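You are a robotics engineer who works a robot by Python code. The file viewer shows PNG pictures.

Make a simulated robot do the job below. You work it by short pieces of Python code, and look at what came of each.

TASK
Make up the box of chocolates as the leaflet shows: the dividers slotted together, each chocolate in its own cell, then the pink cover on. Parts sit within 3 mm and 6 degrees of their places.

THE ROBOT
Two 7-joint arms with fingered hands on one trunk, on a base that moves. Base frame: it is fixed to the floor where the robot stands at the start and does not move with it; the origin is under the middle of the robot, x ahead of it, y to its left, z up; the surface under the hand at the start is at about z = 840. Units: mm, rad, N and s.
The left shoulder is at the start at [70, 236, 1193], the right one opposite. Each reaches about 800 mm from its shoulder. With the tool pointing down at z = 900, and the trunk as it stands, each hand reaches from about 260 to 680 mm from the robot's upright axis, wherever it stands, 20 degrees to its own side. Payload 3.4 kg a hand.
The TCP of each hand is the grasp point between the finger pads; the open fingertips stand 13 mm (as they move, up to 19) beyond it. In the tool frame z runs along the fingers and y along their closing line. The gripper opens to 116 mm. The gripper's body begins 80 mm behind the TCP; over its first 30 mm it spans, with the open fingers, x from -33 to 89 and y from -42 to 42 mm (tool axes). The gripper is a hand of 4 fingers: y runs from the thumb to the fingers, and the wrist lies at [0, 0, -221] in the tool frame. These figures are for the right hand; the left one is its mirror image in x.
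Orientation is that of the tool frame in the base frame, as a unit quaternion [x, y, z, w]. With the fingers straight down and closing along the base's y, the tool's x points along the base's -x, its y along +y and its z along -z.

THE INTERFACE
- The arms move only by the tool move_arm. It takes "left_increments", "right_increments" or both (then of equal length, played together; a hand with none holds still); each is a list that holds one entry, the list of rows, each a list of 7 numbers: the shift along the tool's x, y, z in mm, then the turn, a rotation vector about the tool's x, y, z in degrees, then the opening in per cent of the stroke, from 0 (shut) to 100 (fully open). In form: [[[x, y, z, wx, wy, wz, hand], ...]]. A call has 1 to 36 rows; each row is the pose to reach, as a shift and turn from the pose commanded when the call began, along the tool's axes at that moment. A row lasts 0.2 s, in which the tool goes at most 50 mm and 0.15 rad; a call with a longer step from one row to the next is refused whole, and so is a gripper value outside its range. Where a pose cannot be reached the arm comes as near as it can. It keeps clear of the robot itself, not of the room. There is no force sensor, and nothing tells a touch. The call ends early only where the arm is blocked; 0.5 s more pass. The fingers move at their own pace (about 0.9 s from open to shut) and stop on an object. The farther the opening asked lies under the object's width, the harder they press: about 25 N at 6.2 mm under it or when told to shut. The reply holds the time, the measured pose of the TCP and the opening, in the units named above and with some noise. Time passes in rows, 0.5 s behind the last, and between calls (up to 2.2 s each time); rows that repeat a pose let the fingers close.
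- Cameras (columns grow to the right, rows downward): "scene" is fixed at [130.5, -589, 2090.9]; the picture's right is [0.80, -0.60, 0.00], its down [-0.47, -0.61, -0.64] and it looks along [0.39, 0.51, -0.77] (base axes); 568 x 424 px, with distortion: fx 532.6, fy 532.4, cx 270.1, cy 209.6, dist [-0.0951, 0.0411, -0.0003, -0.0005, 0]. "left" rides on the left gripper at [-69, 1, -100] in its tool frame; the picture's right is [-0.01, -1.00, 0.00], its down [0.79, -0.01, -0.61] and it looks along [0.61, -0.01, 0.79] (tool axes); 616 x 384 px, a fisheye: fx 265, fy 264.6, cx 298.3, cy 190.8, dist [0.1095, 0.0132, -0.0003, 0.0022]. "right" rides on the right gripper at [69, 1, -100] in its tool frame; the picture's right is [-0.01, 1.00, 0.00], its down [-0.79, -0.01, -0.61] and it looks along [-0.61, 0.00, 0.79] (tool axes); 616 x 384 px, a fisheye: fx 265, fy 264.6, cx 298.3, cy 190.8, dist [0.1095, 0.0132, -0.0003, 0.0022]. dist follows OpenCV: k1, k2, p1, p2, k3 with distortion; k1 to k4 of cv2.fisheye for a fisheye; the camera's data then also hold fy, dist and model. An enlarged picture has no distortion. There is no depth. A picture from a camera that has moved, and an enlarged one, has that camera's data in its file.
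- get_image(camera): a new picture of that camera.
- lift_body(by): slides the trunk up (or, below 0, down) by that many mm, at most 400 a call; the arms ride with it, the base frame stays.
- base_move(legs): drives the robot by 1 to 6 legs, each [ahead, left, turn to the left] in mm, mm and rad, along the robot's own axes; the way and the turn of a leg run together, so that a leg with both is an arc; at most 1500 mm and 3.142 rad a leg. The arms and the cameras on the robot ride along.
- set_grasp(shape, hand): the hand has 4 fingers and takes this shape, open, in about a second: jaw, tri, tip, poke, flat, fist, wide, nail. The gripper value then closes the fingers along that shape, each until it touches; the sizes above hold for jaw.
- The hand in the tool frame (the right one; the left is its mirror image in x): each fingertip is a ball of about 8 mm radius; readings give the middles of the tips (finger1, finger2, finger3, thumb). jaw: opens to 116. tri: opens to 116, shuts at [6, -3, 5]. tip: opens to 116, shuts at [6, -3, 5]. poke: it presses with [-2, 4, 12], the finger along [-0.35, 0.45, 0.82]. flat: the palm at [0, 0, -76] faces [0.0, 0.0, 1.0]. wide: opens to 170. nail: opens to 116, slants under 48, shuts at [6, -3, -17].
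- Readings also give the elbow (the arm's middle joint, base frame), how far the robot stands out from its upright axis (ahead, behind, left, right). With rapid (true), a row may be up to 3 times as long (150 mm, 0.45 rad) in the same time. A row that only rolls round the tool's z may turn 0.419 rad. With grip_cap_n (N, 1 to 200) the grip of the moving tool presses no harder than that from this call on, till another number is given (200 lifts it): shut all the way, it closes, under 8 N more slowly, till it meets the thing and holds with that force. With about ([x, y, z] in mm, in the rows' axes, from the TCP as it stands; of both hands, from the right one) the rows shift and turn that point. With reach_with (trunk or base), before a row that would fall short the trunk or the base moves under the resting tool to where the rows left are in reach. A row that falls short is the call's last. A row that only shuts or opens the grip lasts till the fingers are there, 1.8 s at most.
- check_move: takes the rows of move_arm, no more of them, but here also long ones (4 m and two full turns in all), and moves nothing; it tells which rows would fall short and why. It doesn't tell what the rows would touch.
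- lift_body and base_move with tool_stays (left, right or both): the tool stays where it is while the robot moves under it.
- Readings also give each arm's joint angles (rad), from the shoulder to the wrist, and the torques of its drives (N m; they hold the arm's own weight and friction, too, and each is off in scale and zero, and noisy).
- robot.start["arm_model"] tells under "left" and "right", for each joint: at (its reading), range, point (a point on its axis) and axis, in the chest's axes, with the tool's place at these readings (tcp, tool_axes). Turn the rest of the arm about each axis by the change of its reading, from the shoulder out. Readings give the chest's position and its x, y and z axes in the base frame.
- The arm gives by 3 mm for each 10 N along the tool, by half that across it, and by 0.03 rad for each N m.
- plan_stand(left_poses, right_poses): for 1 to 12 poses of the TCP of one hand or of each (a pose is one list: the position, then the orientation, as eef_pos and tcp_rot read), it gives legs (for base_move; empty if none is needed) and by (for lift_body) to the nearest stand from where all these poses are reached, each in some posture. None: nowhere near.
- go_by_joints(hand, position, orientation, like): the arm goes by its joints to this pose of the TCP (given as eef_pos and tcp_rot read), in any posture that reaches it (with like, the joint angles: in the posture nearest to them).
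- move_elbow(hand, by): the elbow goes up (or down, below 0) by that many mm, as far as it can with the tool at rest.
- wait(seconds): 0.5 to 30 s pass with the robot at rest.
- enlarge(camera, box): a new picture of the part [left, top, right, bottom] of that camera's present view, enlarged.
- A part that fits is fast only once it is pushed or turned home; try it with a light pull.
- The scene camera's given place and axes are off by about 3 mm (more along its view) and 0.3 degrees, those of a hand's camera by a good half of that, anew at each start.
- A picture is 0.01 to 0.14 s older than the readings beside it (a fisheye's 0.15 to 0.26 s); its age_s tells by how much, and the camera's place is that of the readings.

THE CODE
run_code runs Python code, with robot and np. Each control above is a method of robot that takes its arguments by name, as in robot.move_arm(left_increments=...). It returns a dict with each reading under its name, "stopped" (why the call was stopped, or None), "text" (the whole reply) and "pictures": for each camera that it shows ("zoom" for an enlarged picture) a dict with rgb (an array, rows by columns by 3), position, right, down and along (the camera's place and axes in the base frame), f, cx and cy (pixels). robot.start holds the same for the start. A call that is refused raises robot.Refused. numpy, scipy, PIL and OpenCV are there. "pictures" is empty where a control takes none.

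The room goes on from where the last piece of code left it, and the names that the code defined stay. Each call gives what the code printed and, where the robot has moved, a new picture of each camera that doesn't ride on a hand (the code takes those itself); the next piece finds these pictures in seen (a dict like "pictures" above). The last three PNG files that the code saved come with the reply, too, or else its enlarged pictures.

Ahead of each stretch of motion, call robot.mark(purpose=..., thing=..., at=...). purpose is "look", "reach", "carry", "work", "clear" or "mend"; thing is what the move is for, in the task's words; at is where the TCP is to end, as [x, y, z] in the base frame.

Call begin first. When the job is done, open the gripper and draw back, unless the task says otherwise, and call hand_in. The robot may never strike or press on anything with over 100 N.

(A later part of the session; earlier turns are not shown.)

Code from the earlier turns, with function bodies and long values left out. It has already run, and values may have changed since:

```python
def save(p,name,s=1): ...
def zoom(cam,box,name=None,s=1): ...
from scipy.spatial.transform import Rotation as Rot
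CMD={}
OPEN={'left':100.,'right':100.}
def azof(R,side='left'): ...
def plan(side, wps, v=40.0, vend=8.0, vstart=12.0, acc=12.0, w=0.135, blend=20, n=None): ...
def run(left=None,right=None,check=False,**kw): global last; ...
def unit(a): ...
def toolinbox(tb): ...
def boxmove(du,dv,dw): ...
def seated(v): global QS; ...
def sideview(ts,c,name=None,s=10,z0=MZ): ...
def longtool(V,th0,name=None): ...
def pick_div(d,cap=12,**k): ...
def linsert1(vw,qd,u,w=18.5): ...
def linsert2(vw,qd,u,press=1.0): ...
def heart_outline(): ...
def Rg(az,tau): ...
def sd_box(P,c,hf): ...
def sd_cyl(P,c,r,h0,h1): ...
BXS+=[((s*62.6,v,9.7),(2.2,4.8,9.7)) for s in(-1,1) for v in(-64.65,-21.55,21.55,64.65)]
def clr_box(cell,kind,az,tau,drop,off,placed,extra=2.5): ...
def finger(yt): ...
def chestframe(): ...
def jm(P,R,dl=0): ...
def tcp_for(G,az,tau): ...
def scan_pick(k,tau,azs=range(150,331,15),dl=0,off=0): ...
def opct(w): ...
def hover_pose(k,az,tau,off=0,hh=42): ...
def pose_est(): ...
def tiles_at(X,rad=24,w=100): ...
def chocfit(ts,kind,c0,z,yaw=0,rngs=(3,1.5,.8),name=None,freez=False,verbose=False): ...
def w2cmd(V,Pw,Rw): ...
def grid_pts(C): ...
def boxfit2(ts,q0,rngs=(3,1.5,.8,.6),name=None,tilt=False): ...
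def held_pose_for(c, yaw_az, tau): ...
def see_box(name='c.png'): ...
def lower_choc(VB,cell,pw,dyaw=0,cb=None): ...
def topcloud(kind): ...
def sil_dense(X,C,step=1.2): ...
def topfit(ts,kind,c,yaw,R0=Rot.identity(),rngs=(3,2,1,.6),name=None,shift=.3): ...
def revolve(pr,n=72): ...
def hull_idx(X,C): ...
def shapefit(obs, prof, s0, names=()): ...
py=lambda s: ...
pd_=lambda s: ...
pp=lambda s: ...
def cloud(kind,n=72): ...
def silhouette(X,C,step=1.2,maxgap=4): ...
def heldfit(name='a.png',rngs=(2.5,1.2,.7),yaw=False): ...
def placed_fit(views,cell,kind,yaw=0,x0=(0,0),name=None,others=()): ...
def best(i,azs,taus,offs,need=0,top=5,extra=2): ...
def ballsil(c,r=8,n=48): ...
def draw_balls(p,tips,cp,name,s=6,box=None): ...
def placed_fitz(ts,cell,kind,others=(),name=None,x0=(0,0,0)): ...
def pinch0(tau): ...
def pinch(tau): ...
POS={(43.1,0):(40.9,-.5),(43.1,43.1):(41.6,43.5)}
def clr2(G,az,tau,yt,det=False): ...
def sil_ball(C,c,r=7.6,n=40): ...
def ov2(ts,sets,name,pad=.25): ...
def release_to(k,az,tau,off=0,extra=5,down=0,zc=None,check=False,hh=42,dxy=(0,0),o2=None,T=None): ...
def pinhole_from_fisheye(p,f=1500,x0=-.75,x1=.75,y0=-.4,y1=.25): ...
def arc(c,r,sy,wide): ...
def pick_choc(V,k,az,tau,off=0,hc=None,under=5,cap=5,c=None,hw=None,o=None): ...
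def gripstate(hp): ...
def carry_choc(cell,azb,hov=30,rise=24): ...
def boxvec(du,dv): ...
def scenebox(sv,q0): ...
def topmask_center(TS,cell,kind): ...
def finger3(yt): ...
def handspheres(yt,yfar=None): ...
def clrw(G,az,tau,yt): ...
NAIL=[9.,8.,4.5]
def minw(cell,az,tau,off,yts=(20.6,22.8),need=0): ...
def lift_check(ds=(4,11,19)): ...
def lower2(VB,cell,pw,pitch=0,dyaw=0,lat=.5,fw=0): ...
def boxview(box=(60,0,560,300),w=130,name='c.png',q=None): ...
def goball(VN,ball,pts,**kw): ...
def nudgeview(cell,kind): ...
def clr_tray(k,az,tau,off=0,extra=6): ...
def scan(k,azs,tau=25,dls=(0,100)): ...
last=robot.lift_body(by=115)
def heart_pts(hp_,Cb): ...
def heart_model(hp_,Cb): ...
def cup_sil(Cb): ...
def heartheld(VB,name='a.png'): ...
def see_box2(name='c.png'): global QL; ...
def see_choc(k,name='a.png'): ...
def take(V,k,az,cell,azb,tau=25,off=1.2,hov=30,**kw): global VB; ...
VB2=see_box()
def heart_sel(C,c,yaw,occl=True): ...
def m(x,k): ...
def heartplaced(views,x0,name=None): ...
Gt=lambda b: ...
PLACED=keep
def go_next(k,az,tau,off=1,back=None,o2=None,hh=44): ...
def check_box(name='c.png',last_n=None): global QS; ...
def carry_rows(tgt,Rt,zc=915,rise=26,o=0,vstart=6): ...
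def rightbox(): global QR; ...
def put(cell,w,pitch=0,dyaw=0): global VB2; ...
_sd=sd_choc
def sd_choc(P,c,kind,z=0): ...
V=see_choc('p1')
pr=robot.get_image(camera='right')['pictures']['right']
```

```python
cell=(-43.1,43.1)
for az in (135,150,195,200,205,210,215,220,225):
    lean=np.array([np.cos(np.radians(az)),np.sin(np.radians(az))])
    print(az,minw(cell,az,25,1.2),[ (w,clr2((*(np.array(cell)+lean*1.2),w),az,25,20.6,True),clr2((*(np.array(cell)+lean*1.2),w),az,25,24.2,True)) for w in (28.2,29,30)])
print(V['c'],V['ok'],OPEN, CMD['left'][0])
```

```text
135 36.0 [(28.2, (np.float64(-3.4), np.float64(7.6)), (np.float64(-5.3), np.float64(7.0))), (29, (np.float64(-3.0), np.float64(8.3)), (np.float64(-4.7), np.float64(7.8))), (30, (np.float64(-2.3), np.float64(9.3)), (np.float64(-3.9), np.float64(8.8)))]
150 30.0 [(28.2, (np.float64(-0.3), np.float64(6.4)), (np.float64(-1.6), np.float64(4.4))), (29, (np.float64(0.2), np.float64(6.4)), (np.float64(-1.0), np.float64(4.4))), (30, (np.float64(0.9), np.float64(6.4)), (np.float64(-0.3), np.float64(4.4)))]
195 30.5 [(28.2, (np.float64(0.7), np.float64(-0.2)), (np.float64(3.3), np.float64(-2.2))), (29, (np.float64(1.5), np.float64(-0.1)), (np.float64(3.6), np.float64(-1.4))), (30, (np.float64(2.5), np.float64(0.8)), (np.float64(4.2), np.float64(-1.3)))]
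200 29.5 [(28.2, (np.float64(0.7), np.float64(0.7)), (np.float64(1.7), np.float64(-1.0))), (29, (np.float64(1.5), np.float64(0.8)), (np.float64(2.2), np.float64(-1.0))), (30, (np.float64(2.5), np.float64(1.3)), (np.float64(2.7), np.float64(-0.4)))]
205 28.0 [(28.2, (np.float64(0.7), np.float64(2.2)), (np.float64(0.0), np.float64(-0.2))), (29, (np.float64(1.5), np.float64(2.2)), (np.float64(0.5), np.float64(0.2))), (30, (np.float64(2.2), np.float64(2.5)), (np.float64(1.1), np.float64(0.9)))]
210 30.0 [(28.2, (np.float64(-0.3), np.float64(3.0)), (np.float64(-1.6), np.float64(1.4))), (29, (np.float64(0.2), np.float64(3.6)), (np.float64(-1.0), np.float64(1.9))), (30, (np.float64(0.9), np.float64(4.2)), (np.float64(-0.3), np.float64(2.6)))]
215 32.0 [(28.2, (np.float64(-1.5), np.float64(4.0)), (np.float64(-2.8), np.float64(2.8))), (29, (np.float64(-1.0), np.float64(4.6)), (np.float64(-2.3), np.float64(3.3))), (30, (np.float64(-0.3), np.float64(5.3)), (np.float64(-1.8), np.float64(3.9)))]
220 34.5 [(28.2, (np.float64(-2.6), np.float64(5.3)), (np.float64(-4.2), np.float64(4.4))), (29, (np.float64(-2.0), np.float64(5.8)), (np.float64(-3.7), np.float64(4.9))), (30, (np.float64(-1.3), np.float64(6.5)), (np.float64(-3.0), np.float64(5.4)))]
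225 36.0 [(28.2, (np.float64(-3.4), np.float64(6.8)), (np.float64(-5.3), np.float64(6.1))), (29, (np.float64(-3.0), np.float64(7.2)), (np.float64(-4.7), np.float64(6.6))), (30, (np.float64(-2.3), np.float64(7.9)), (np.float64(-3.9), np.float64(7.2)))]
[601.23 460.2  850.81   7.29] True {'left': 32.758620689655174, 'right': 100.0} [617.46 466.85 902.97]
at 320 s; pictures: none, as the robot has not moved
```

```python
robot.mark(purpose='reach',thing='pink chocolate',at=[615.,466.,871.])
print(take(V,'p1',205,(-43.1,43.1),205,tau=25,off=1.2,hov=31))
```

```text
left t 322.2 P [616.3 468.4 870.1] dP [ 1.17  1.27 -0.75] az 204.6 dR [0.01, 0.09, 0.04] open 23.0 q [-0.87, 0.0, 0.75, 1.88, 0.29, -0.87, -0.86] elb [251.0, 447.0, 1198.0] chz 1387.5
[[-19.5, 21.1, 4.5], [18.9, 15.9, 3.3], [19.7, -16.8, 4.6], [-18.9, -20.1, 4.4]]
n 79 inl 67 med 0.039
in-hand shift [-1.04  1.02  0.41  0.    0.  ] with pitch free [-0.98  1.02  0.66 -1.37  0.  ]
chord 0.4 side -1.0 hc 10.2 near 20.6 far 16.35
left t 323.4 P [616.7 467.6 888. ] dP [ 1.57  0.47 -1.85] az 204.5 dR [0.14, 0.12, -0.05] open 25.1 q [-0.91, -0.0, 0.77, 1.95, 0.31, -0.92, -0.86] elb [248.0, 451.0, 1202.0] chz 1387.5
n 79 inl 70 med 0.034
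in-hand shift [0.42 0.22 0.89 0.   0.  ] with pitch free [ 0.46  0.24  1.04 -0.74  0.  ]
chord 1.2 side -1.2 hc 10.8 near 20.15 far 18.3
left t 327.3 P [617.3  48.4 896.5] dP [ 0.79 -0.   -0.91] az 211.8 dR [0.06, 0.04, 0.07] open 25.1 q [-0.02, -0.19, 0.04, 1.62, -0.62, -1.52, -0.17] elb [332.0, 231.0, 1121.0] chz 1389.3
box [648.73  -0.22 845.37   0.     0.     6.65] n 216 inl 200
n 79 inl 64 med 0.060
in-hand shift [-0.01 -0.01 -0.01  0.    0.  ] with pitch free [ 0.03  0.01  0.17 -1.03  0.  ]
chocolate base in box [-40.57  43.48  30.93] axis [ 0.03 -0.04 57.3 ] pinch [-42.16  44.08  41.76] [[-19.5, 21.1, 4.5], [18.9, 15.6, 2.7], [19.9, -16.1, 3.0], [-18.9, -19.9, 5.0]]
True
at 328 s; pictures: scene, b.png, c.png, a.png
```

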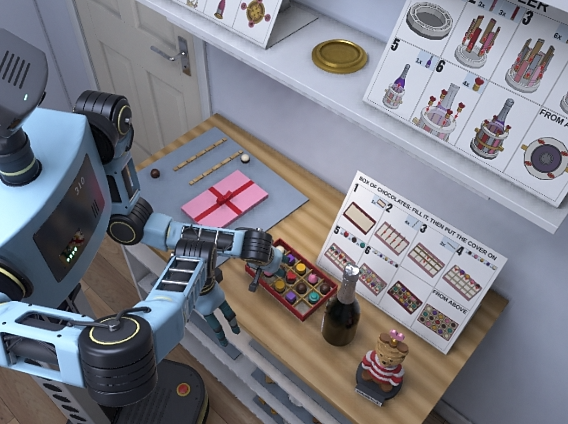

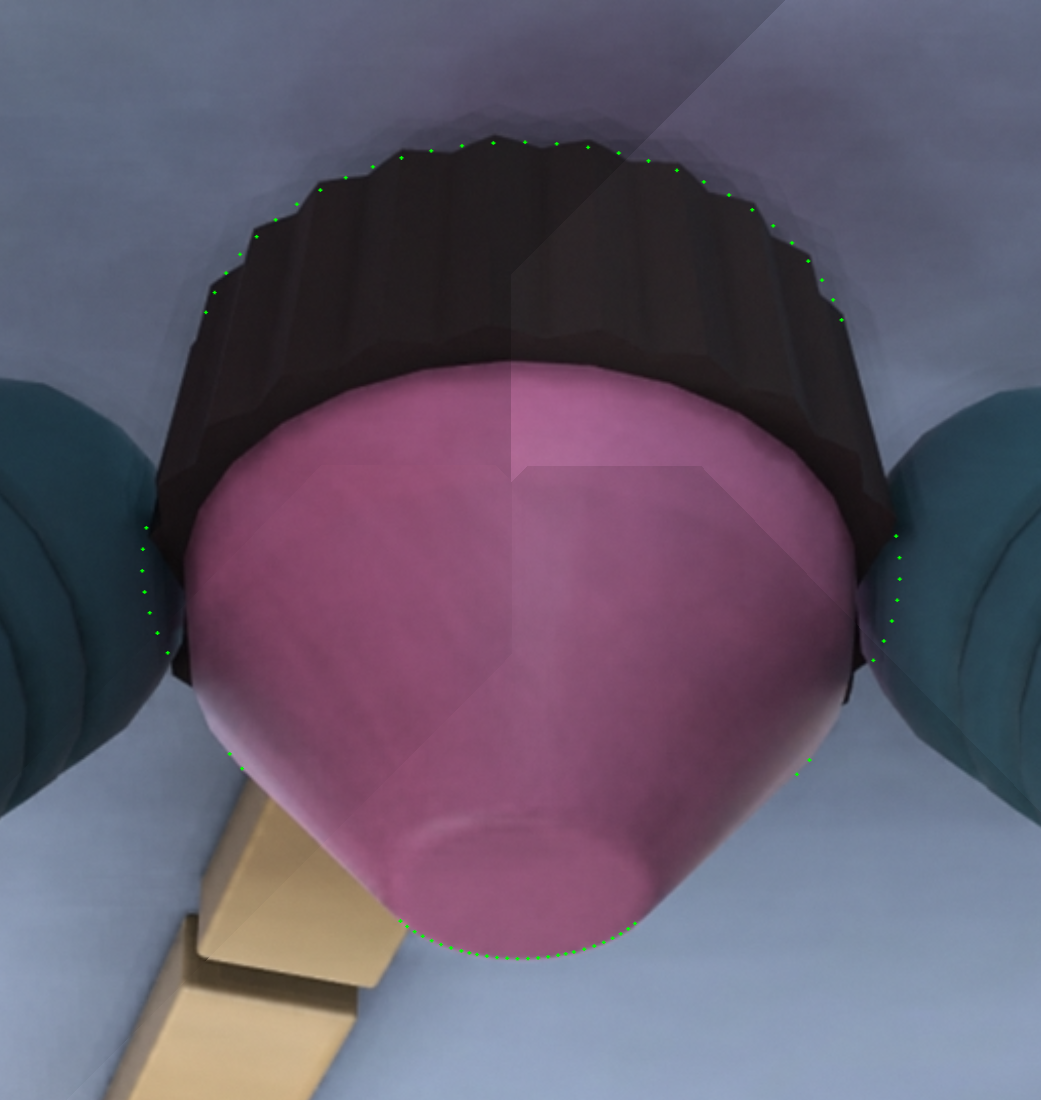

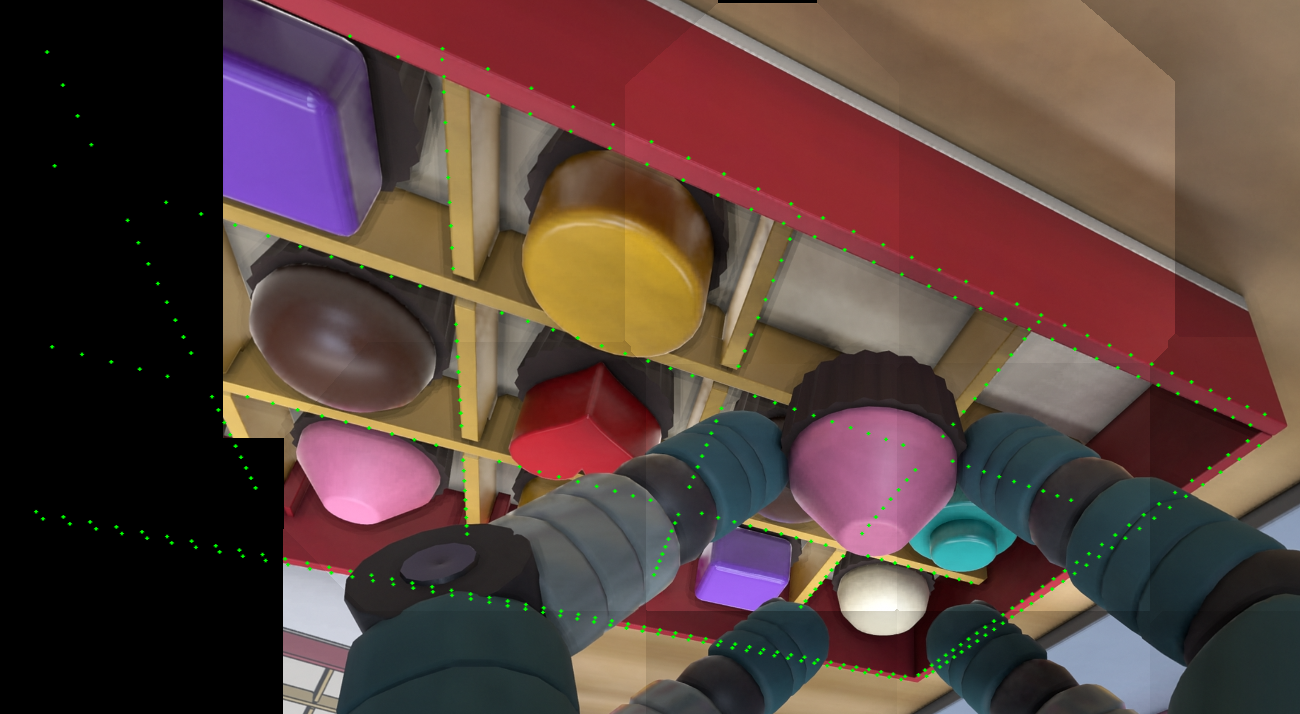

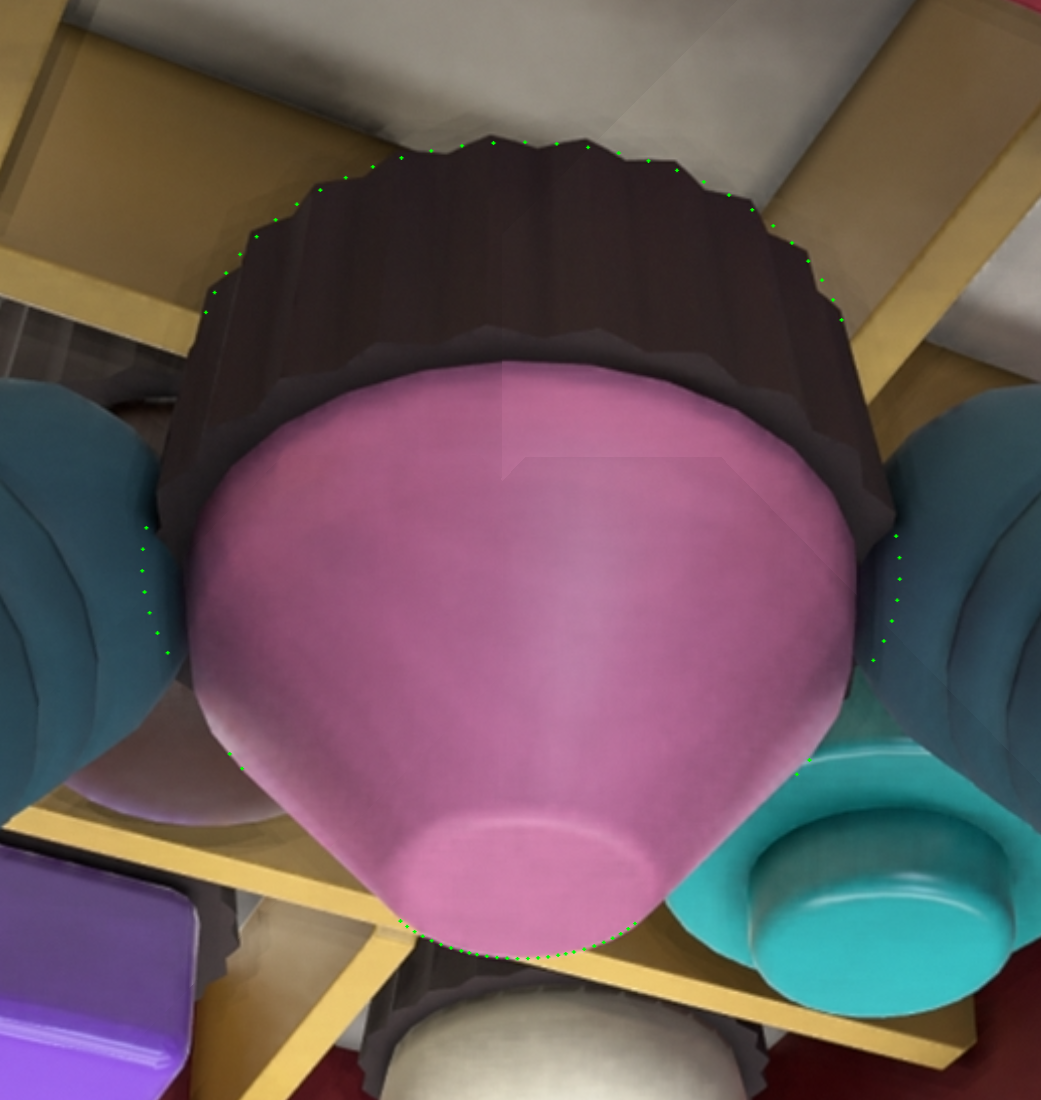

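```python
print(put((-43.1,43.1),29.3))
```

```text
tool z in box [ 0.38  0.18 -0.91] -> [ 0.38  0.18 -0.91]
left t 329.0 P [614.7  48.3 885.3] dP [0.34 1.09 0.36] az 212.0 dR [0.03, 0.03, 0.18] open 24.8 q [-0.01, -0.19, 0.04, 1.58, -0.62, -1.49, -0.14] elb [332.0, 231.0, 1121.0] chz 1389.3
box [648.49   0.59 846.09   0.     0.     6.67] n 206 inl 204
pinch [-44.5   43.45  29.45]
expected landing error [-0.06  0.3 ] pinch w 29.448488207110984 clearance open (np.float64(0.4), np.float64(1.0))
(array([-0.06,  0.3 ]), np.float64(29.448488207110984))
at 330 s; pictures: scene, c.png
```

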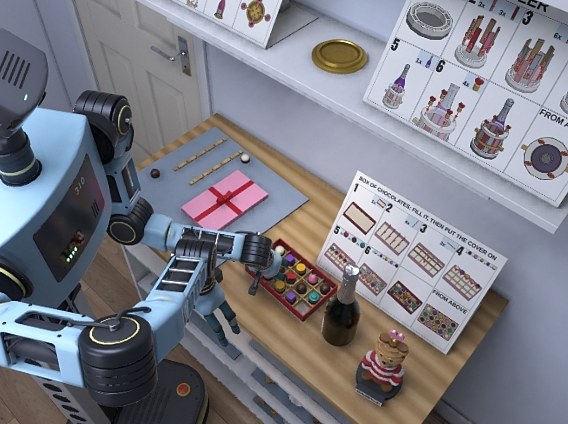

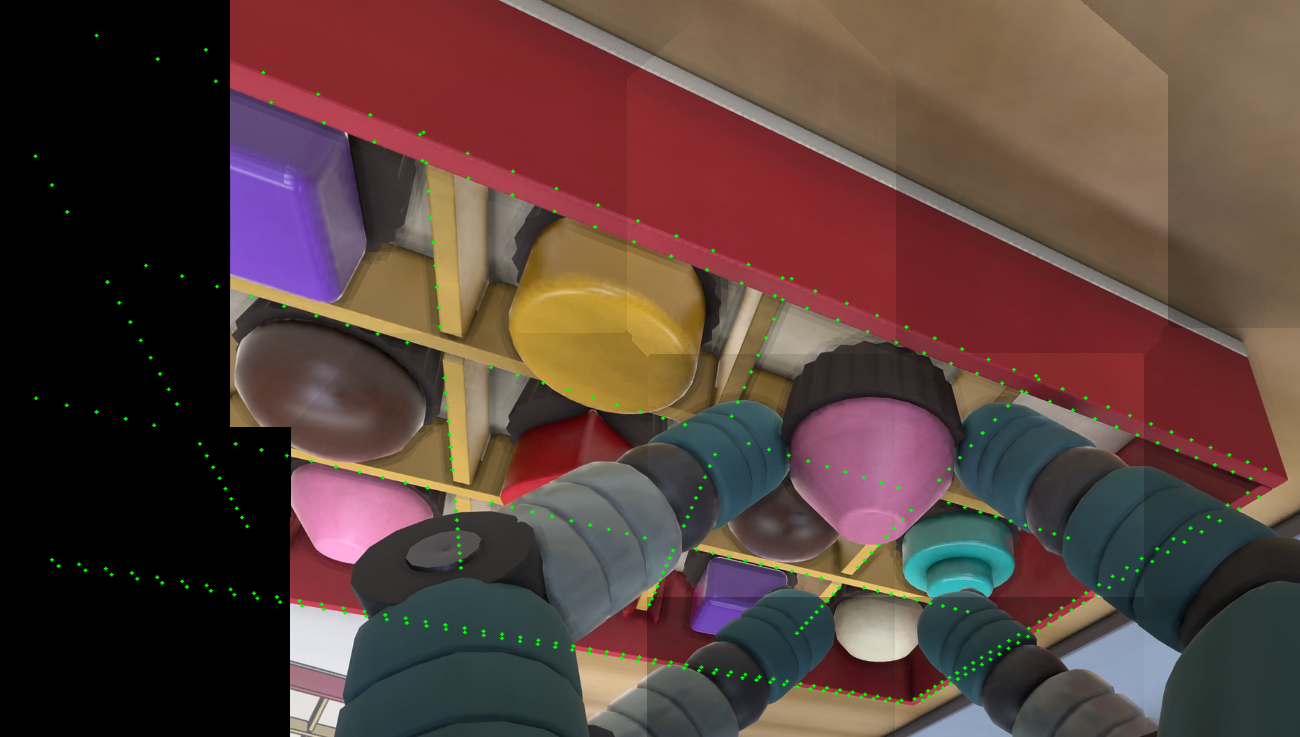

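```python
TL=VB2['TL']; Pt,Rt=toolinbox(TL); print('y',Rt.apply([0,1,0]),azof(Rt,'left'))
for cell,kind in [((-43.1,0),'yellow'),((-43.1,-43.1),'cube'),((0,-43.1),'dome')]:
    out=[placed_fit(TL if isinstance(TL[0],list) else [TL],cell,kind,0,x0=x0,others=PLACED) for x0 in [(0,0),(2,0),(3,1)]]
    for x,ni,n,X in out: print(cell,x,ni,n)
```

```text
y [ 0.43 -0.9  -0.  ] 205.29428080092308
(-43.1, 0) [2.63 1.02 0.  ] 45 45
(-43.1, 0) [2.63 1.02 0.  ] 45 45
(-43.1, 0) [2.63 1.02 0.  ] 45 45
(-43.1, -43.1) [ 2.02 -0.46 -0.94] 29 61
(-43.1, -43.1) [ 2.02 -0.46 -0.94] 29 61
(-43.1, -43.1) [ 2.02 -0.46 -0.94] 29 61
(0, -43.1) [1.35 1.31 0.  ] 25 54
(0, -43.1) [1.33 1.31 0.  ] 25 54
(0, -43.1) [1.35 1.31 0.  ] 25 54
at 330 s; pictures: none, as the robot has not moved
```

```python
Y=np.array([-43.1+2.67,.98]); dn=unit(np.array([2.67,.98])); POS[(-43.1,0)]=tuple(Y)
def clr3(G,az,tau,yt,skip=(),extra=()):
    R=Rg(az,tau); H=handspheres(yt); P=R.apply(H[:,:3]-pinch0(tau))+np.array(G,float)
    a=min((sd_box(P,np.array(c),np.array(hf))-H[:,3]).min() for c,hf in BXS)
    b=sorted((round(float((sd_choc(P,np.array(POS.get(c,c)),k)-H[:,3]).min()),1),k,c) for c,k,_ in list(PLACED)+list(extra))
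    return round(a,1),b[:3]
ex=[((-43.1,43.1),'pink',0)]
az=205.3; yv=Rg(az,25).apply([0,1,0])
for yt in (31,):
  for w in (28,29,30):
    for rho in (24,22,20,18):
        ball=np.r_[Y+dn*rho,w]; print(yt,w,rho,clr3(ball-yv*yt,az,25,yt,extra=ex))
print(pinch0(25),NAIL)
```

```text
31 28 24 (np.float64(3.2), [(-1.1, 'heart', (0, 0)), (3.4, 'yellow', (-43.1, 0)), (5.8, 'pink', (-43.1, 43.1))])
31 28 22 (np.float64(2.5), [(0.3, 'heart', (0, 0)), (1.5, 'yellow', (-43.1, 0)), (5.4, 'pink', (-43.1, 43.1))])
31 28 20 (np.float64(1.2), [(-0.3, 'yellow', (-43.1, 0)), (1.8, 'heart', (0, 0)), (5.1, 'pink', (-43.1, 43.1))])
31 28 18 (np.float64(0.9), [(-1.9, 'yellow', (-43.1, 0)), (3.4, 'heart', (0, 0)), (5.0, 'pink', (-43.1, 43.1))])
31 29 24 (np.float64(3.6), [(-0.8, 'heart', (0, 0)), (3.8, 'yellow', (-43.1, 0)), (6.4, 'pink', (-43.1, 43.1))])
31 29 22 (np.float64(3.1), [(0.3, 'heart', (0, 0)), (2.0, 'yellow', (-43.1, 0)), (6.0, 'pink', (-43.1, 43.1))])
31 29 20 (np.float64(2.1), [(0.3, 'yellow', (-43.1, 0)), (1.8, 'heart', (0, 0)), (5.8, 'pink', (-43.1, 43.1))])
31 29 18 (np.float64(1.9), [(-1.3, 'yellow', (-43.1, 0)), (3.4, 'heart', (0, 0)), (5.6, 'pink', (-43.1, 43.1))])
31 30 24 (np.float64(4.3), [(-0.8, 'heart', (0, 0)), (4.2, 'yellow', (-43.1, 0)), (7.0, 'pink', (-43.1, 43.1))])
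31 30 22 (np.float64(3.8), [(0.5, 'heart', (0, 0)), (2.5, 'yellow', (-43.1, 0)), (6.6, 'pink', (-43.1, 43.1))])
31 30 20 (np.float64(3.0), [(0.9, 'yellow', (-43.1, 0)), (1.9, 'heart', (0, 0)), (6.4, 'pink', (-43.1, 43.1))])
31 30 18 (np.float64(2.9), [(-0.5, 'yellow', (-43.1, 0)), (3.4, 'heart', (0, 0)), (6.3, 'pink', (-43.1, 43.1))])
[-19.    0.    4.7] [9.0, 8.0, 4.5]
at 330 s; pictures: none, as the robot has not moved
```

```python
robot.mark(purpose='clear',thing='pink chocolate',at=(CMD['left'][0]+[0,0,9]).tolist())
P,R=CMD['left']; Pt,Rt=toolinbox(VB2['TL']); G=Pt+Rt.apply(pinch(25)); yv=Rt.apply([0,1,0])
o1=opct(2*14.3+4.2); o2=opct(46)
ball=np.r_[Y+dn*23.,35.5]; G2=ball-yv*31
def tocmd(Gb): return P+R.apply(Rt.inv().apply(np.array(Gb)-G))
rows=[(P,R,o1)]; keep=OPEN['left']; OPEN['left']=o1
rows+=plan('left',[(P+[0,0,7],R,o1),(tocmd(G2),R,o2)],v=8,vstart=5,vend=3,acc=4,blend=3); OPEN['left']=keep
print(len(rows),G,G2)
run(rows); PLACED.append(((-43.1,43.1),'pink',0))
VN=boxview(); VN['cmd']=CMD['left']; Pt,Rt=toolinbox(VN['TL']); tips=np.array(last['left_fingertips']); print(tips)
G=Pt+Rt.apply(pinch(25)); yv=Rt.apply([0,1,0]); print('G',G,'ball',G+yv*tips[0,1])
for cell,kind in [((-43.1,0),'yellow'),((-43.1,43.1),'pink')]:
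    print(kind,topmask_center(VN['TL'],cell,kind)[:3])
```

```text
5 [-44.5   43.45  29.45] [-32.09  36.93  35.52]
left t 331.7 P [626.8  42.9 889.6] dP [-0.62  0.76 -1.43] az 212.0 dR [0.03, 0.03, 0.18] open 46.2 q [0.03, -0.18, 0.05, 1.55, -0.61, -1.5, -0.16] elb [349.0, 225.0, 1123.0] chz 1389.3
box [648.18   0.73 844.82   0.     0.     6.63] n 323 inl 312
[[-19.9  30.1   3.7]
 [ 18.7  31.2   4.3]
 [ 19.1 -30.5   3.9]
 [-20.  -31.2   4.9]]
G [-32.86  36.29  35.02] ball [-19.97   9.08  34.99]
yellow (array([2.72, 0.88, 0.  ]), 50, 50)
pink (array([ 0.37, -0.46,  0.  ]), 47, 49)
at 332 s; pictures: scene, c.png
```

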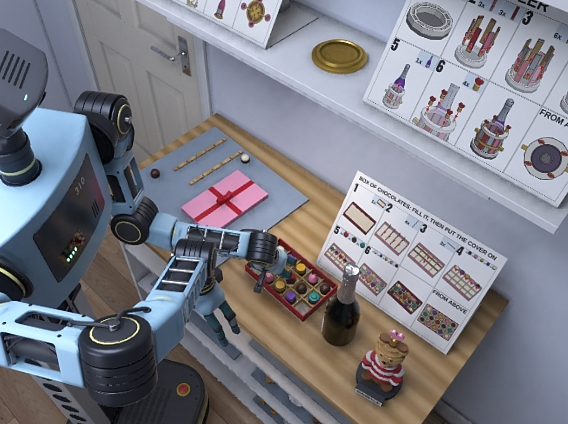

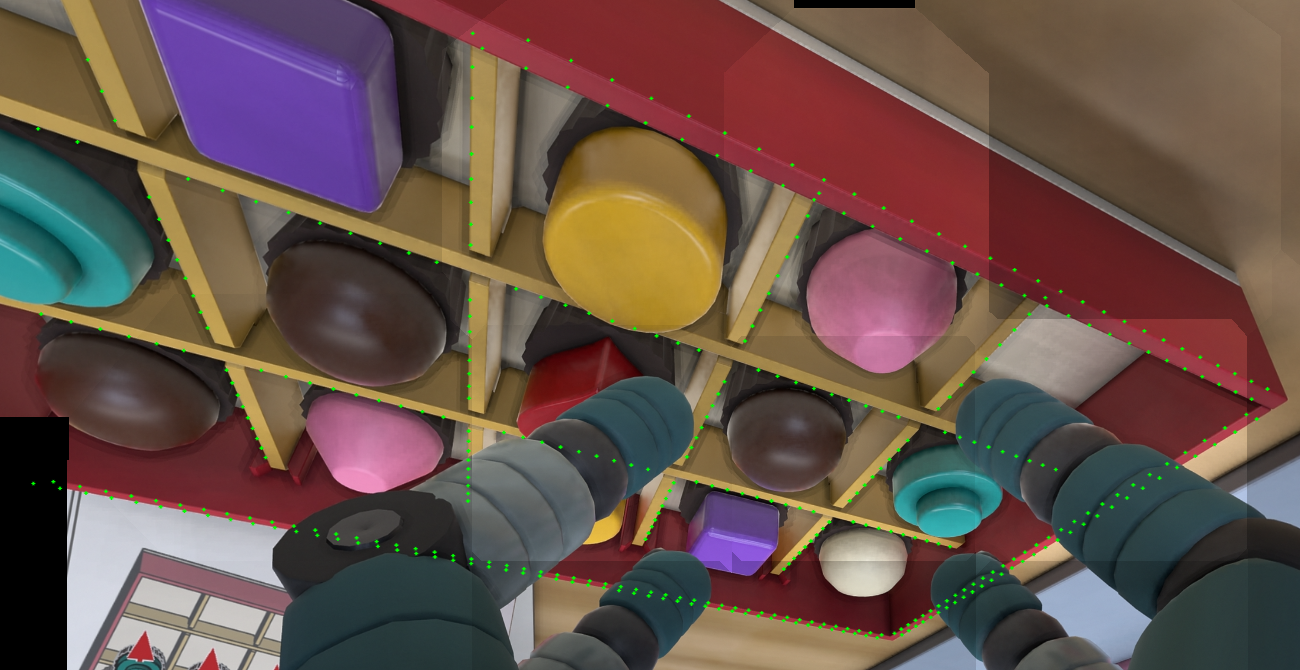

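```python
ball=G+yv*30.6; Y=np.array([-43.1+2.7,.92]); dn=unit(Y-[-43.1,0])
pts=[(*(Y+dn*22),32),(*(Y+dn*21.7),29.3),(*(Y+dn*20.6),28.5),(*(Y+dn*19.1),28.5),(*(Y+dn*17.6),28.5)]
rows=goball(VN,ball,pts); robot.mark(purpose='work',thing='yellow chocolate',at=rows[-1][0].tolist()); run(rows)
VN=boxview(); VN['cmd']=CMD['left']; Pt,Rt=toolinbox(VN['TL']); tips=np.array(last['left_fingertips']); print(tips)
G=Pt+Rt.apply(pinch(25)); yv=Rt.apply([0,1,0]); print('G',G,'ball',G+yv*30.6)
for cell,kind in [((-43.1,0),'yellow'),((-43.1,43.1),'pink')]:
    print(kind,topmask_center(VN['TL'],cell,kind)[:3])
```

```text
left t 333.5 P [624.9  40.  884.8] dP [1.21 0.33 0.26] az 212.0 dR [0.03, 0.03, 0.18] open 46.2 q [0.03, -0.18, 0.05, 1.53, -0.61, -1.48, -0.14] elb [347.0, 222.0, 1121.0] chz 1389.3
box [649.09  -0.28 845.94   0.     0.     6.64] n 325 inl 318
[[-19.9  30.1   3.7]
 [ 18.7  31.2   4.3]
 [ 19.1 -30.5   3.9]
 [-20.  -31.2   4.9]]
G [-36.04  34.96  28.99] ball [-22.94   7.3   28.97]
yellow (array([2.73, 0.89, 0.  ]), 46, 47)
pink (array([ 0.35, -0.43,  0.  ]), 43, 44)
at 334 s; pictures: scene, c.png
```

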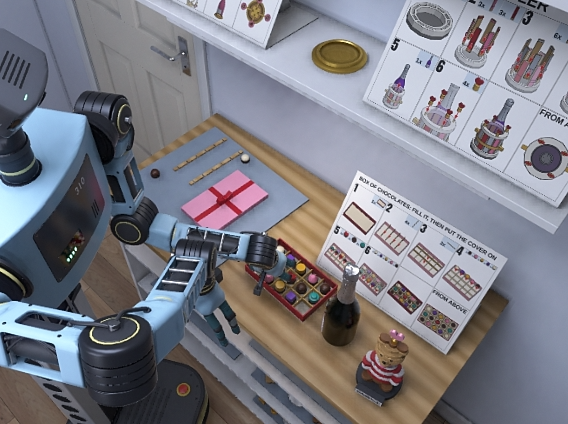

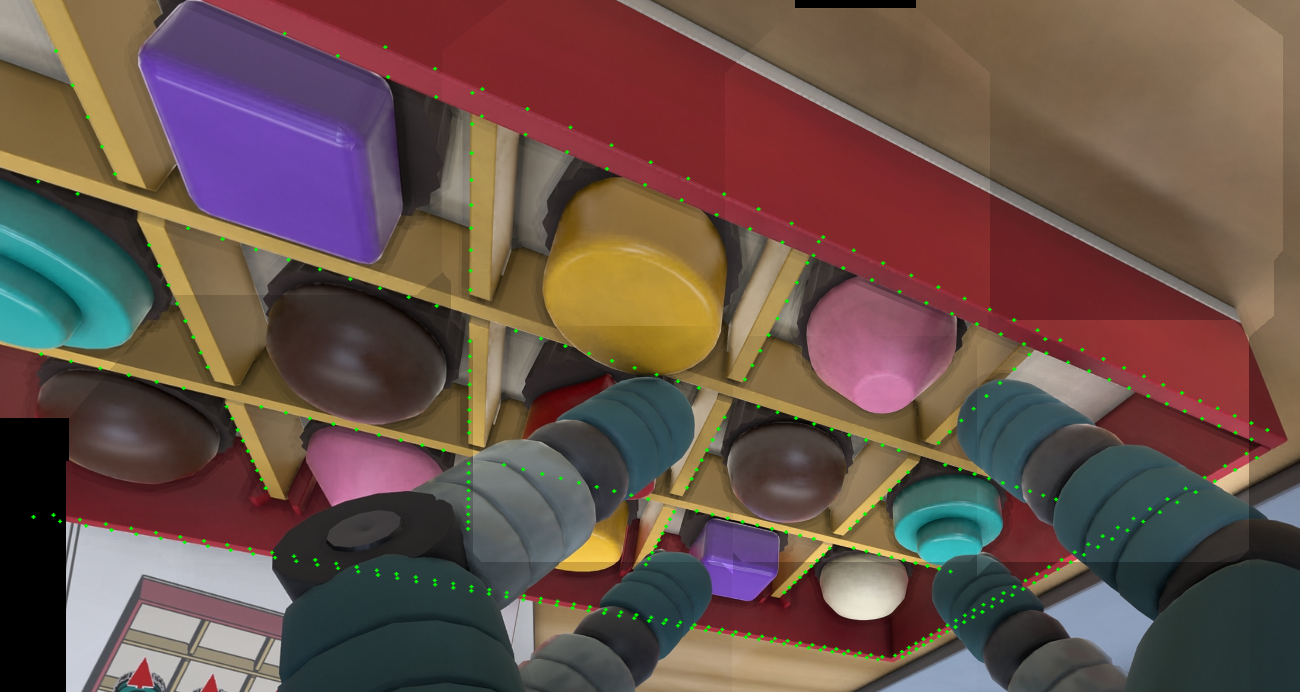

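```python
ball=G+yv*30.6
pts=[(*(Y+dn*18.0),28.2),(*(Y+dn*16.9),28.0),(*(Y+dn*15.9),28.0)]
rows=goball(VN,ball,pts); robot.mark(purpose='work',thing='yellow chocolate',at=rows[-1][0].tolist()); run(rows)
VN=boxview(); VN['cmd']=CMD['left']; Pt,Rt=toolinbox(VN['TL']); tips=np.array(last['left_fingertips']); print(tips)
G=Pt+Rt.apply(pinch(25)); yv=Rt.apply([0,1,0]); print('G',G,'ball',G+yv*30.6)
for cell,kind in [((-43.1,0),'yellow'),((-43.1,43.1),'pink')]:
    print(kind,topmask_center(VN['TL'],cell,kind)[:3])
```

```text
left t 334.9 P [622.3  39.4 883.1] dP [ 0.86  1.25 -0.47] az 212.0 dR [0.03, 0.03, 0.18] open 46.2 q [0.03, -0.18, 0.04, 1.52, -0.62, -1.48, -0.13] elb [345.0, 221.0, 1120.0] chz 1389.3
box [649.06   0.71 845.69   0.     0.     6.64] n 313 inl 306
[[-19.5  31.1   3.3]
 [ 18.7  31.2   4.3]
 [ 19.1 -30.5   3.9]
 [-20.  -31.2   4.9]]
G [-38.68  33.56  27.65] ball [-25.59   5.91  27.62]
yellow (array([-0.02, -0.47,  0.  ]), 45, 47)
pink (array([ 0.35, -0.43,  0.  ]), 41, 43)
at 335 s; pictures: scene, c.png
```

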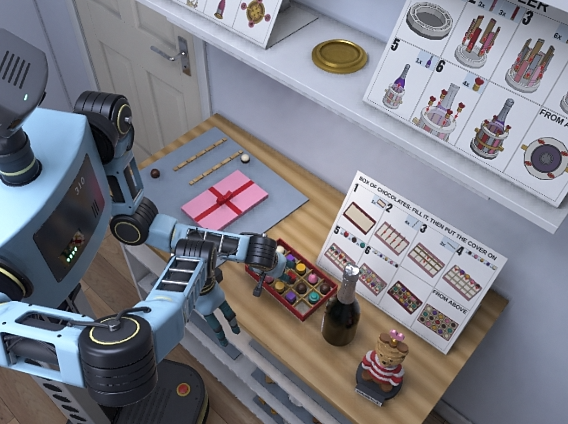

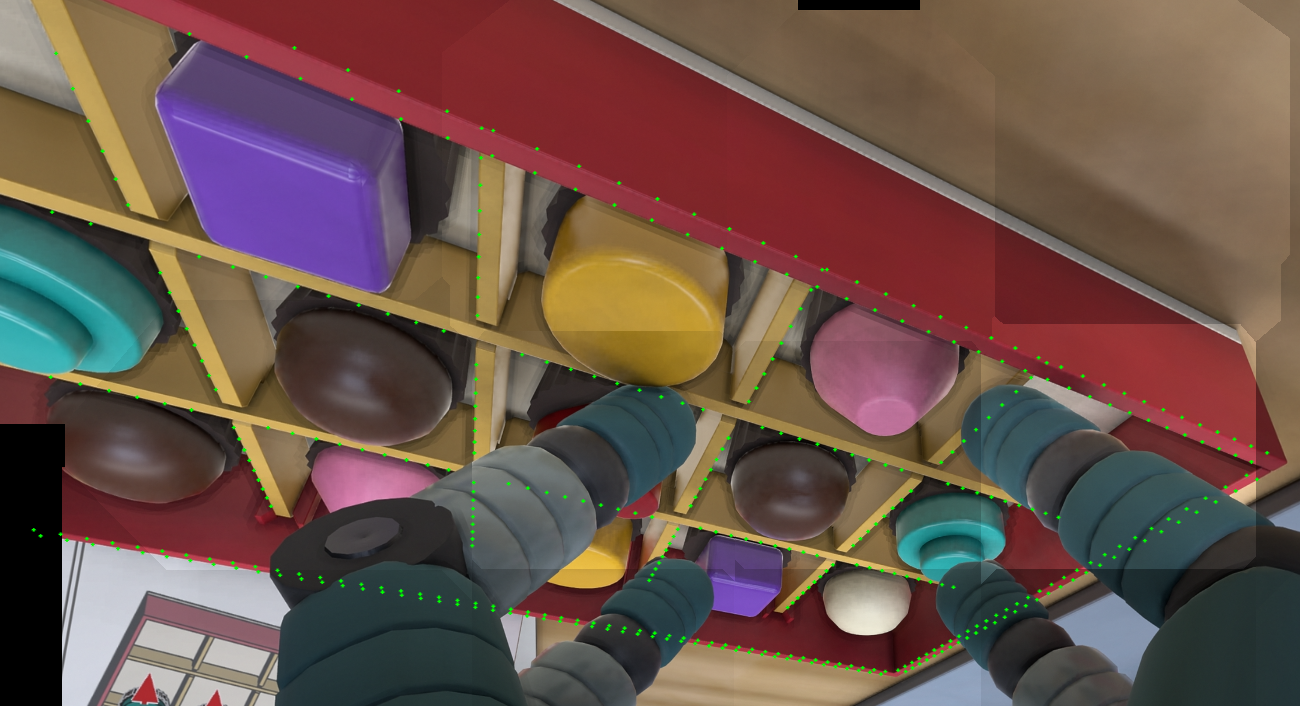

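```python
POS[(-43.1,0)]=(-43.1,-.47)
TS=check_box()
```

```text
scene box [647.24  -0.32 842.07  -0.12   0.13   6.81] 258 400
yellow [43.  0.] off [-2.22  0.93] |2.4|  58 58
cube [43. 43.] off [-1.44  0.41] |1.5| yaw 3.8 39 91
pink [ 43. -43.] off [-0.11 -0.24] |0.3|  57 60
dome [43. 86.] off [ 0.43 -0.03] |0.4|  45 58
dome [ 43. -86.] off [ 1.52 -0.77] |1.7|  59 60
n 99 inl 90 med 0.073
heart [0 0] off [1.77 0.6 ] |1.9| yaw 182.2 68 102
dome [ 0. 43.] off [0.36 1.95] |2.0|  22 70
dome [  0. -43.] off [-0.11  1.65] |1.7|  66 66
teal [ 0. 86.] off [0.15 0.39] |0.4|  22 56
teal [  0. -86.] off [0.29 0.1 ] |0.3|  54 54
cube [-43. -43.] off [0.24 0.09] |0.3| yaw -0.2 86 93
yellow [-43.   0.] off [ 0.14 -0.28] |0.3|  49 50
pink [-43.  43.] off [ 0.71 -2.45] |2.6|  20 41
at 335 s; pictures: c.png
```

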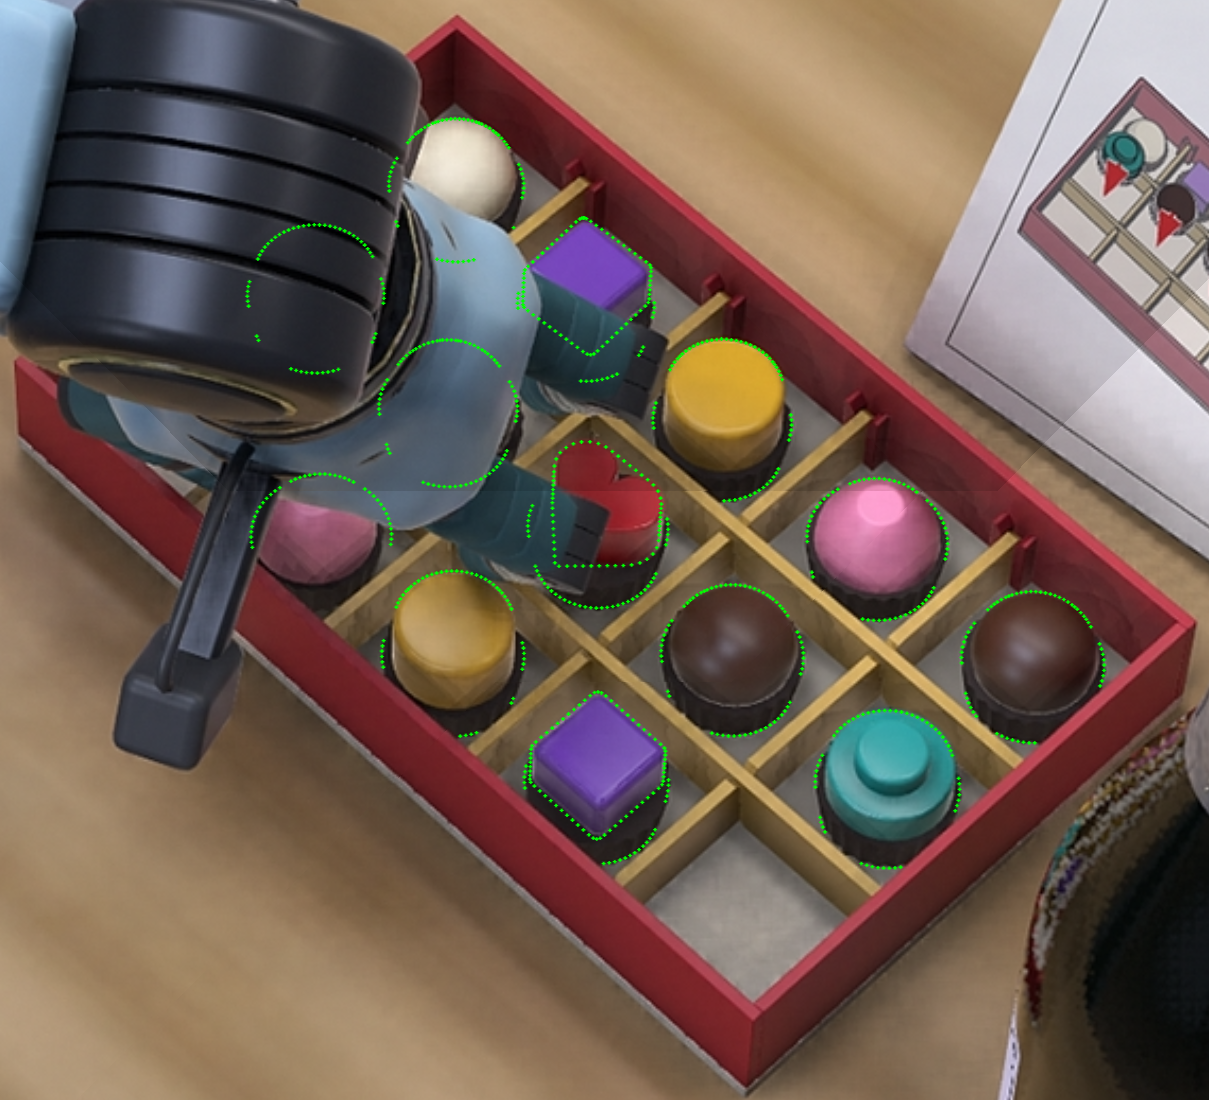

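```python
POS[(0,43.1)]=(-1.,41.9); POS[(-43.1,43.1)]=(-42.75,42.67); POS[(43.1,43.1)]=(41.3,43.6); POS[(0,86.2)]=(-.4,86.3)
Y=np.array([40.88,.93]); dn=unit(Y-[43.4,0])
Xh=Rot.from_euler('z',182.2,degrees=True).apply(cloud('heart'))+[1.75,.6,0]; Xy=cloud('yellow')+[*Y,0]
def dpts(Gb,X,yt=30.6,az=205.3):
    R=Rg(az,25); H=handspheres(yt); P=R.apply(H[:,:3]-pinch0(25))+np.array(Gb,float)
    return (np.linalg.norm(P[:,None]-X[None],axis=2)-H[:,3:4]).min()
print('calib front', dpts([-38.68,33.56,27.65],cloud('yellow')+[-43.12,-.47,0]))
print(cloud('yellow')[:,2].max(), np.unique(np.round(np.c_[np.hypot(*cloud('yellow')[:,:2].T),cloud('yellow')[:,2]],1),axis=0))
for w in (28,29.5,31):
    for rho in (21,20,19,18,17,16):
        b=np.r_[Y+dn*rho,w]; Gb=b-yv*30.6; print(w,rho,'heart %.1f yellow %.1f'%(dpts(Gb,Xh),dpts(Gb,Xy)),clr3(Gb,205.3,25,30.6))
```

```text
calib front -0.8037022720959204
24.567389349918205 [[11.4 24.6]
 [12.4 24.1]
 [12.8 10.5]
 [12.8 23.1]
 [13.7  0. ]
 [15.1 10.5]]
28 21 heart 2.8 yellow 0.3 (np.float64(1.1), [(-1.5, 'yellow', (43.1, 0)), (0.5, 'heart', (0, 0)), (1.8, 'teal', (0, 86.2))])
28 20 heart 3.7 yellow -0.1 (np.float64(1.4), [(-2.3, 'yellow', (43.1, 0)), (1.2, 'heart', (0, 0)), (2.2, 'teal', (0, 86.2))])
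28 19 heart 4.6 yellow -0.3 (np.float64(1.2), [(-3.1, 'yellow', (43.1, 0)), (1.9, 'heart', (0, 0)), (2.7, 'teal', (0, 86.2))])
28 18 heart 5.5 yellow -1.1 (np.float64(1.0), [(-4.0, 'yellow', (43.1, 0)), (2.6, 'heart', (0, 0)), (3.1, 'teal', (0, 86.2))])
28 17 heart 6.4 yellow -1.9 (np.float64(0.9), [(-4.6, 'yellow', (43.1, 0)), (3.4, 'heart', (0, 0)), (3.7, 'teal', (0, 86.2))])
28 16 heart 7.3 yellow -2.6 (np.float64(0.9), [(-5.0, 'yellow', (43.1, 0)), (4.0, 'dome', (0, 43.1)), (4.2, 'heart', (0, 0))])
29.5 21 heart 3.4 yellow 0.1 (np.float64(2.5), [(-1.4, 'yellow', (43.1, 0)), (1.2, 'heart', (0, 0)), (2.8, 'teal', (0, 86.2))])
29.5 20 heart 4.2 yellow -0.1 (np.float64(2.6), [(-2.0, 'yellow', (43.1, 0)), (1.9, 'heart', (0, 0)), (3.1, 'teal', (0, 86.2))])
29.5 19 heart 5.1 yellow -0.2 (np.float64(2.5), [(-3.0, 'yellow', (43.1, 0)), (2.5, 'heart', (0, 0)), (3.5, 'teal', (0, 86.2))])
29.5 18 heart 5.9 yellow -0.2 (np.float64(2.5), [(-3.1, 'yellow', (43.1, 0)), (3.2, 'heart', (0, 0)), (3.8, 'teal', (0, 86.2))])
29.5 17 heart 6.8 yellow -0.9 (np.float64(2.4), [(-4.0, 'yellow', (43.1, 0)), (4.0, 'heart', (0, 0)), (4.3, 'teal', (0, 86.2))])
29.5 16 heart 7.7 yellow -1.5 (np.float64(2.4), [(-4.0, 'yellow', (43.1, 0)), (4.7, 'heart', (0, 0)), (4.8, 'teal', (0, 86.2))])
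31 21 heart 4.2 yellow 0.0 (np.float64(4.0), [(-1.1, 'yellow', (43.1, 0)), (2.2, 'heart', (0, 0)), (3.9, 'teal', (0, 86.2))])
31 20 heart 4.9 yellow -0.2 (np.float64(4.1), [(-1.6, 'yellow', (43.1, 0)), (2.7, 'heart', (0, 0)), (4.1, 'teal', (0, 86.2))])
31 19 heart 5.7 yellow -0.2 (np.float64(4.0), [(-2.0, 'yellow', (43.1, 0)), (3.4, 'heart', (0, 0)), (4.3, 'teal', (0, 86.2))])
31 18 heart 6.6 yellow -0.0 (np.float64(3.9), [(-2.5, 'yellow', (43.1, 0)), (4.0, 'heart', (0, 0)), (4.7, 'teal', (0, 86.2))])
31 17 heart 7.4 yellow -0.2 (np.float64(3.9), [(-2.8, 'yellow', (43.1, 0)), (4.7, 'heart', (0, 0)), (5.0, 'teal', (0, 86.2))])
31 16 heart 8.3 yellow -0.2 (np.float64(3.9), [(-3.3, 'yellow', (43.1, 0)), (5.4, 'heart', (0, 0)), (5.5, 'teal', (0, 86.2))])
at 335 s; pictures: none, as the robot has not moved
```

```python
import cv2
top=Xh[Xh[:,2]>21]; 
ring=Xh[(Xh[:,2]>20)]
print(np.unique(np.round(Xh[:,2],1),return_counts=True))
Xd=np.concatenate([np.c_[ring[:,:2],np.full(len(ring),z)] for z in np.arange(11,24.5,1.)]+[ring])
def parts(Gb,az,yt=30.6,Yc=Y):
    R=Rg(az,25); H=handspheres(yt); P=R.apply(H[:,:3]-pinch0(25))+np.array(Gb,float)
    dh=(np.linalg.norm(P[:,None]-Xd[None],axis=2)-H[:,3:4]).min()
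    dy=sd_cyl(P,np.array(Yc),11.4,0,23.2)-1.4-H[:,3]; nail=H[:,3]<1
    i=np.argmin(np.where(nail,dy,99)); j=np.argmin(np.where(~nail,dy,99))
    return 'heart %.1f | nail %.1f z %.1f dir %.0f | ball %.1f dir %.0f'%(dh,dy[i],P[i,2],np.degrees(np.arctan2(*(Yc-P[i,:2])[::-1])),dy[j],np.degrees(np.arctan2(*(Yc-P[j,:2])[::-1])))
print('wanted dir',np.degrees(np.arctan2(*(-dn)[::-1])))
for az in (205.3,):
  yv_=Rg(az,25).apply([0,1,0])
  for ang in (160,150):
   d_=np.array([np.cos(np.radians(ang)),np.sin(np.radians(ang))])
   for w in (28.3,31,34):
    for rho in (24,23,22,21,20,19):
        b=np.r_[Y+d_*rho,w]; Gb=b-yv_*30.6; c=clr3(Gb,az,25,30.6); print(az,ang,w,rho,parts(Gb,az),c[0],[x[:2] for x in c[1] if x[1] not in('heart','yellow')])
```

```text
(array([ 0. , 10.5, 24.4]), array([ 72, 121,  49]))
wanted dir -20.25646217452315
205.3 160 28.3 24 heart 0.6 | nail 1.8 z 23.5 dir -22 | ball 4.2 dir -20 1.2 [(1.4, 'teal')]
205.3 160 28.3 23 heart 1.3 | nail 0.8 z 23.5 dir -22 | ball 3.3 dir -20 1.2 [(1.5, 'teal')]
205.3 160 28.3 22 heart 2.1 | nail -0.1 z 23.5 dir -22 | ball 2.4 dir -20 1.2 [(1.8, 'teal')]
205.3 160 28.3 21 heart 2.9 | nail -1.1 z 23.5 dir -23 | ball 1.5 dir -20 1.3 [(2.1, 'teal')]
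205.3 160 28.3 20 heart 3.8 | nail -2.0 z 22.0 dir -28 | ball 0.6 dir -20 1.5 [(2.4, 'teal')]
205.3 160 28.3 19 heart 4.6 | nail -3.0 z 22.0 dir -29 | ball -0.2 dir -20 1.4 [(2.8, 'teal')]
205.3 160 31 24 heart 2.1 | nail 2.3 z 23.2 dir -30 | ball 5.4 dir -20 3.9 [(3.5, 'teal')]
205.3 160 31 23 heart 2.7 | nail 1.3 z 23.2 dir -31 | ball 4.6 dir -20 3.9 [(3.6, 'teal')]
205.3 160 31 22 heart 3.4 | nail 0.3 z 23.2 dir -32 | ball 3.8 dir -20 3.9 [(3.7, 'teal')]
205.3 160 31 21 heart 4.1 | nail -0.7 z 23.2 dir -33 | ball 3.0 dir -20 3.9 [(3.9, 'teal')]
205.3 160 31 20 heart 4.9 | nail -1.7 z 23.2 dir -34 | ball 2.2 dir -20 4.0 [(4.1, 'teal')]
205.3 160 31 19 heart 5.7 | nail -1.9 z 23.2 dir -35 | ball 1.5 dir -20 4.0 [(4.4, 'teal')]
205.3 160 34 24 heart 4.3 | nail 3.2 z 26.2 dir -30 | ball 7.2 dir -20 6.9 [(6.0, 'teal')]
205.3 160 34 23 heart 4.8 | nail 2.4 z 26.2 dir -31 | ball 6.4 dir -20 6.9 [(6.0, 'teal')]
205.3 160 34 22 heart 5.4 | nail 1.8 z 26.2 dir -32 | ball 5.7 dir -20 6.9 [(6.1, 'teal')]
205.3 160 34 21 heart 6.0 | nail 1.2 z 25.3 dir -26 | ball 5.0 dir -20 6.9 [(6.2, 'teal')]
205.3 160 34 20 heart 6.7 | nail 0.6 z 25.3 dir -27 | ball 4.4 dir -20 7.0 [(6.3, 'teal')]
205.3 160 34 19 heart 7.4 | nail 0.0 z 24.5 dir -21 | ball 3.8 dir -20 6.9 [(6.5, 'teal')]
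205.3 150 28.3 24 heart 3.0 | nail 2.2 z 23.5 dir -38 | ball 4.2 dir -30 1.2 [(-0.7, 'teal')]
205.3 150 28.3 23 heart 3.6 | nail 1.2 z 23.5 dir -38 | ball 3.3 dir -30 1.2 [(-0.7, 'teal')]
205.3 150 28.3 22 heart 4.2 | nail 0.2 z 23.5 dir -39 | ball 2.4 dir -30 1.6 [(-0.6, 'teal')]
205.3 150 28.3 21 heart 4.9 | nail -0.7 z 23.5 dir -40 | ball 1.5 dir -30 2.3 [(-0.2, 'teal')]
205.3 150 28.3 20 heart 5.6 | nail -1.5 z 23.5 dir -40 | ball 0.6 dir -30 3.0 [(0.1, 'teal')]
205.3 150 28.3 19 heart 6.3 | nail -2.2 z 22.0 dir -46 | ball -0.2 dir -30 3.7 [(0.5, 'teal')]
205.3 150 31 24 heart 4.2 | nail 2.9 z 24.7 dir -41 | ball 5.4 dir -30 3.9 [(1.2, 'teal')]
205.3 150 31 23 heart 4.7 | nail 2.0 z 24.7 dir -42 | ball 4.6 dir -30 3.9 [(1.3, 'teal')]
205.3 150 31 22 heart 5.3 | nail 1.1 z 24.7 dir -43 | ball 3.8 dir -30 4.1 [(1.4, 'teal')]
205.3 150 31 21 heart 5.9 | nail 0.3 z 23.2 dir -48 | ball 3.0 dir -30 4.4 [(1.6, 'teal')]
205.3 150 31 20 heart 6.6 | nail -0.7 z 23.2 dir -49 | ball 2.2 dir -30 4.8 [(1.8, 'teal')]
205.3 150 31 19 heart 7.3 | nail -1.6 z 23.2 dir -51 | ball 1.5 dir -30 5.3 [(2.2, 'teal')]
205.3 150 34 24 heart 6.1 | nail 4.0 z 26.2 dir -45 | ball 7.2 dir -30 6.9 [(3.2, 'teal')]
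205.3 150 34 23 heart 6.5 | nail 3.2 z 26.2 dir -46 | ball 6.4 dir -30 6.9 [(3.6, 'teal')]
205.3 150 34 22 heart 7.0 | nail 2.4 z 26.2 dir -47 | ball 5.7 dir -30 7.0 [(3.9, 'teal')]
205.3 150 34 21 heart 7.6 | nail 1.6 z 25.3 dir -41 | ball 5.0 dir -30 7.2 [(4.0, 'teal')]
205.3 150 34 20 heart 8.2 | nail 0.9 z 25.3 dir -42 | ball 4.4 dir -30 7.5 [(4.1, 'teal')]
205.3 150 34 19 heart 8.8 | nail 0.2 z 24.5 dir -35 | ball 3.8 dir -30 7.8 [(4.3, 'teal')]
at 335 s; pictures: none, as the robot has not moved
```

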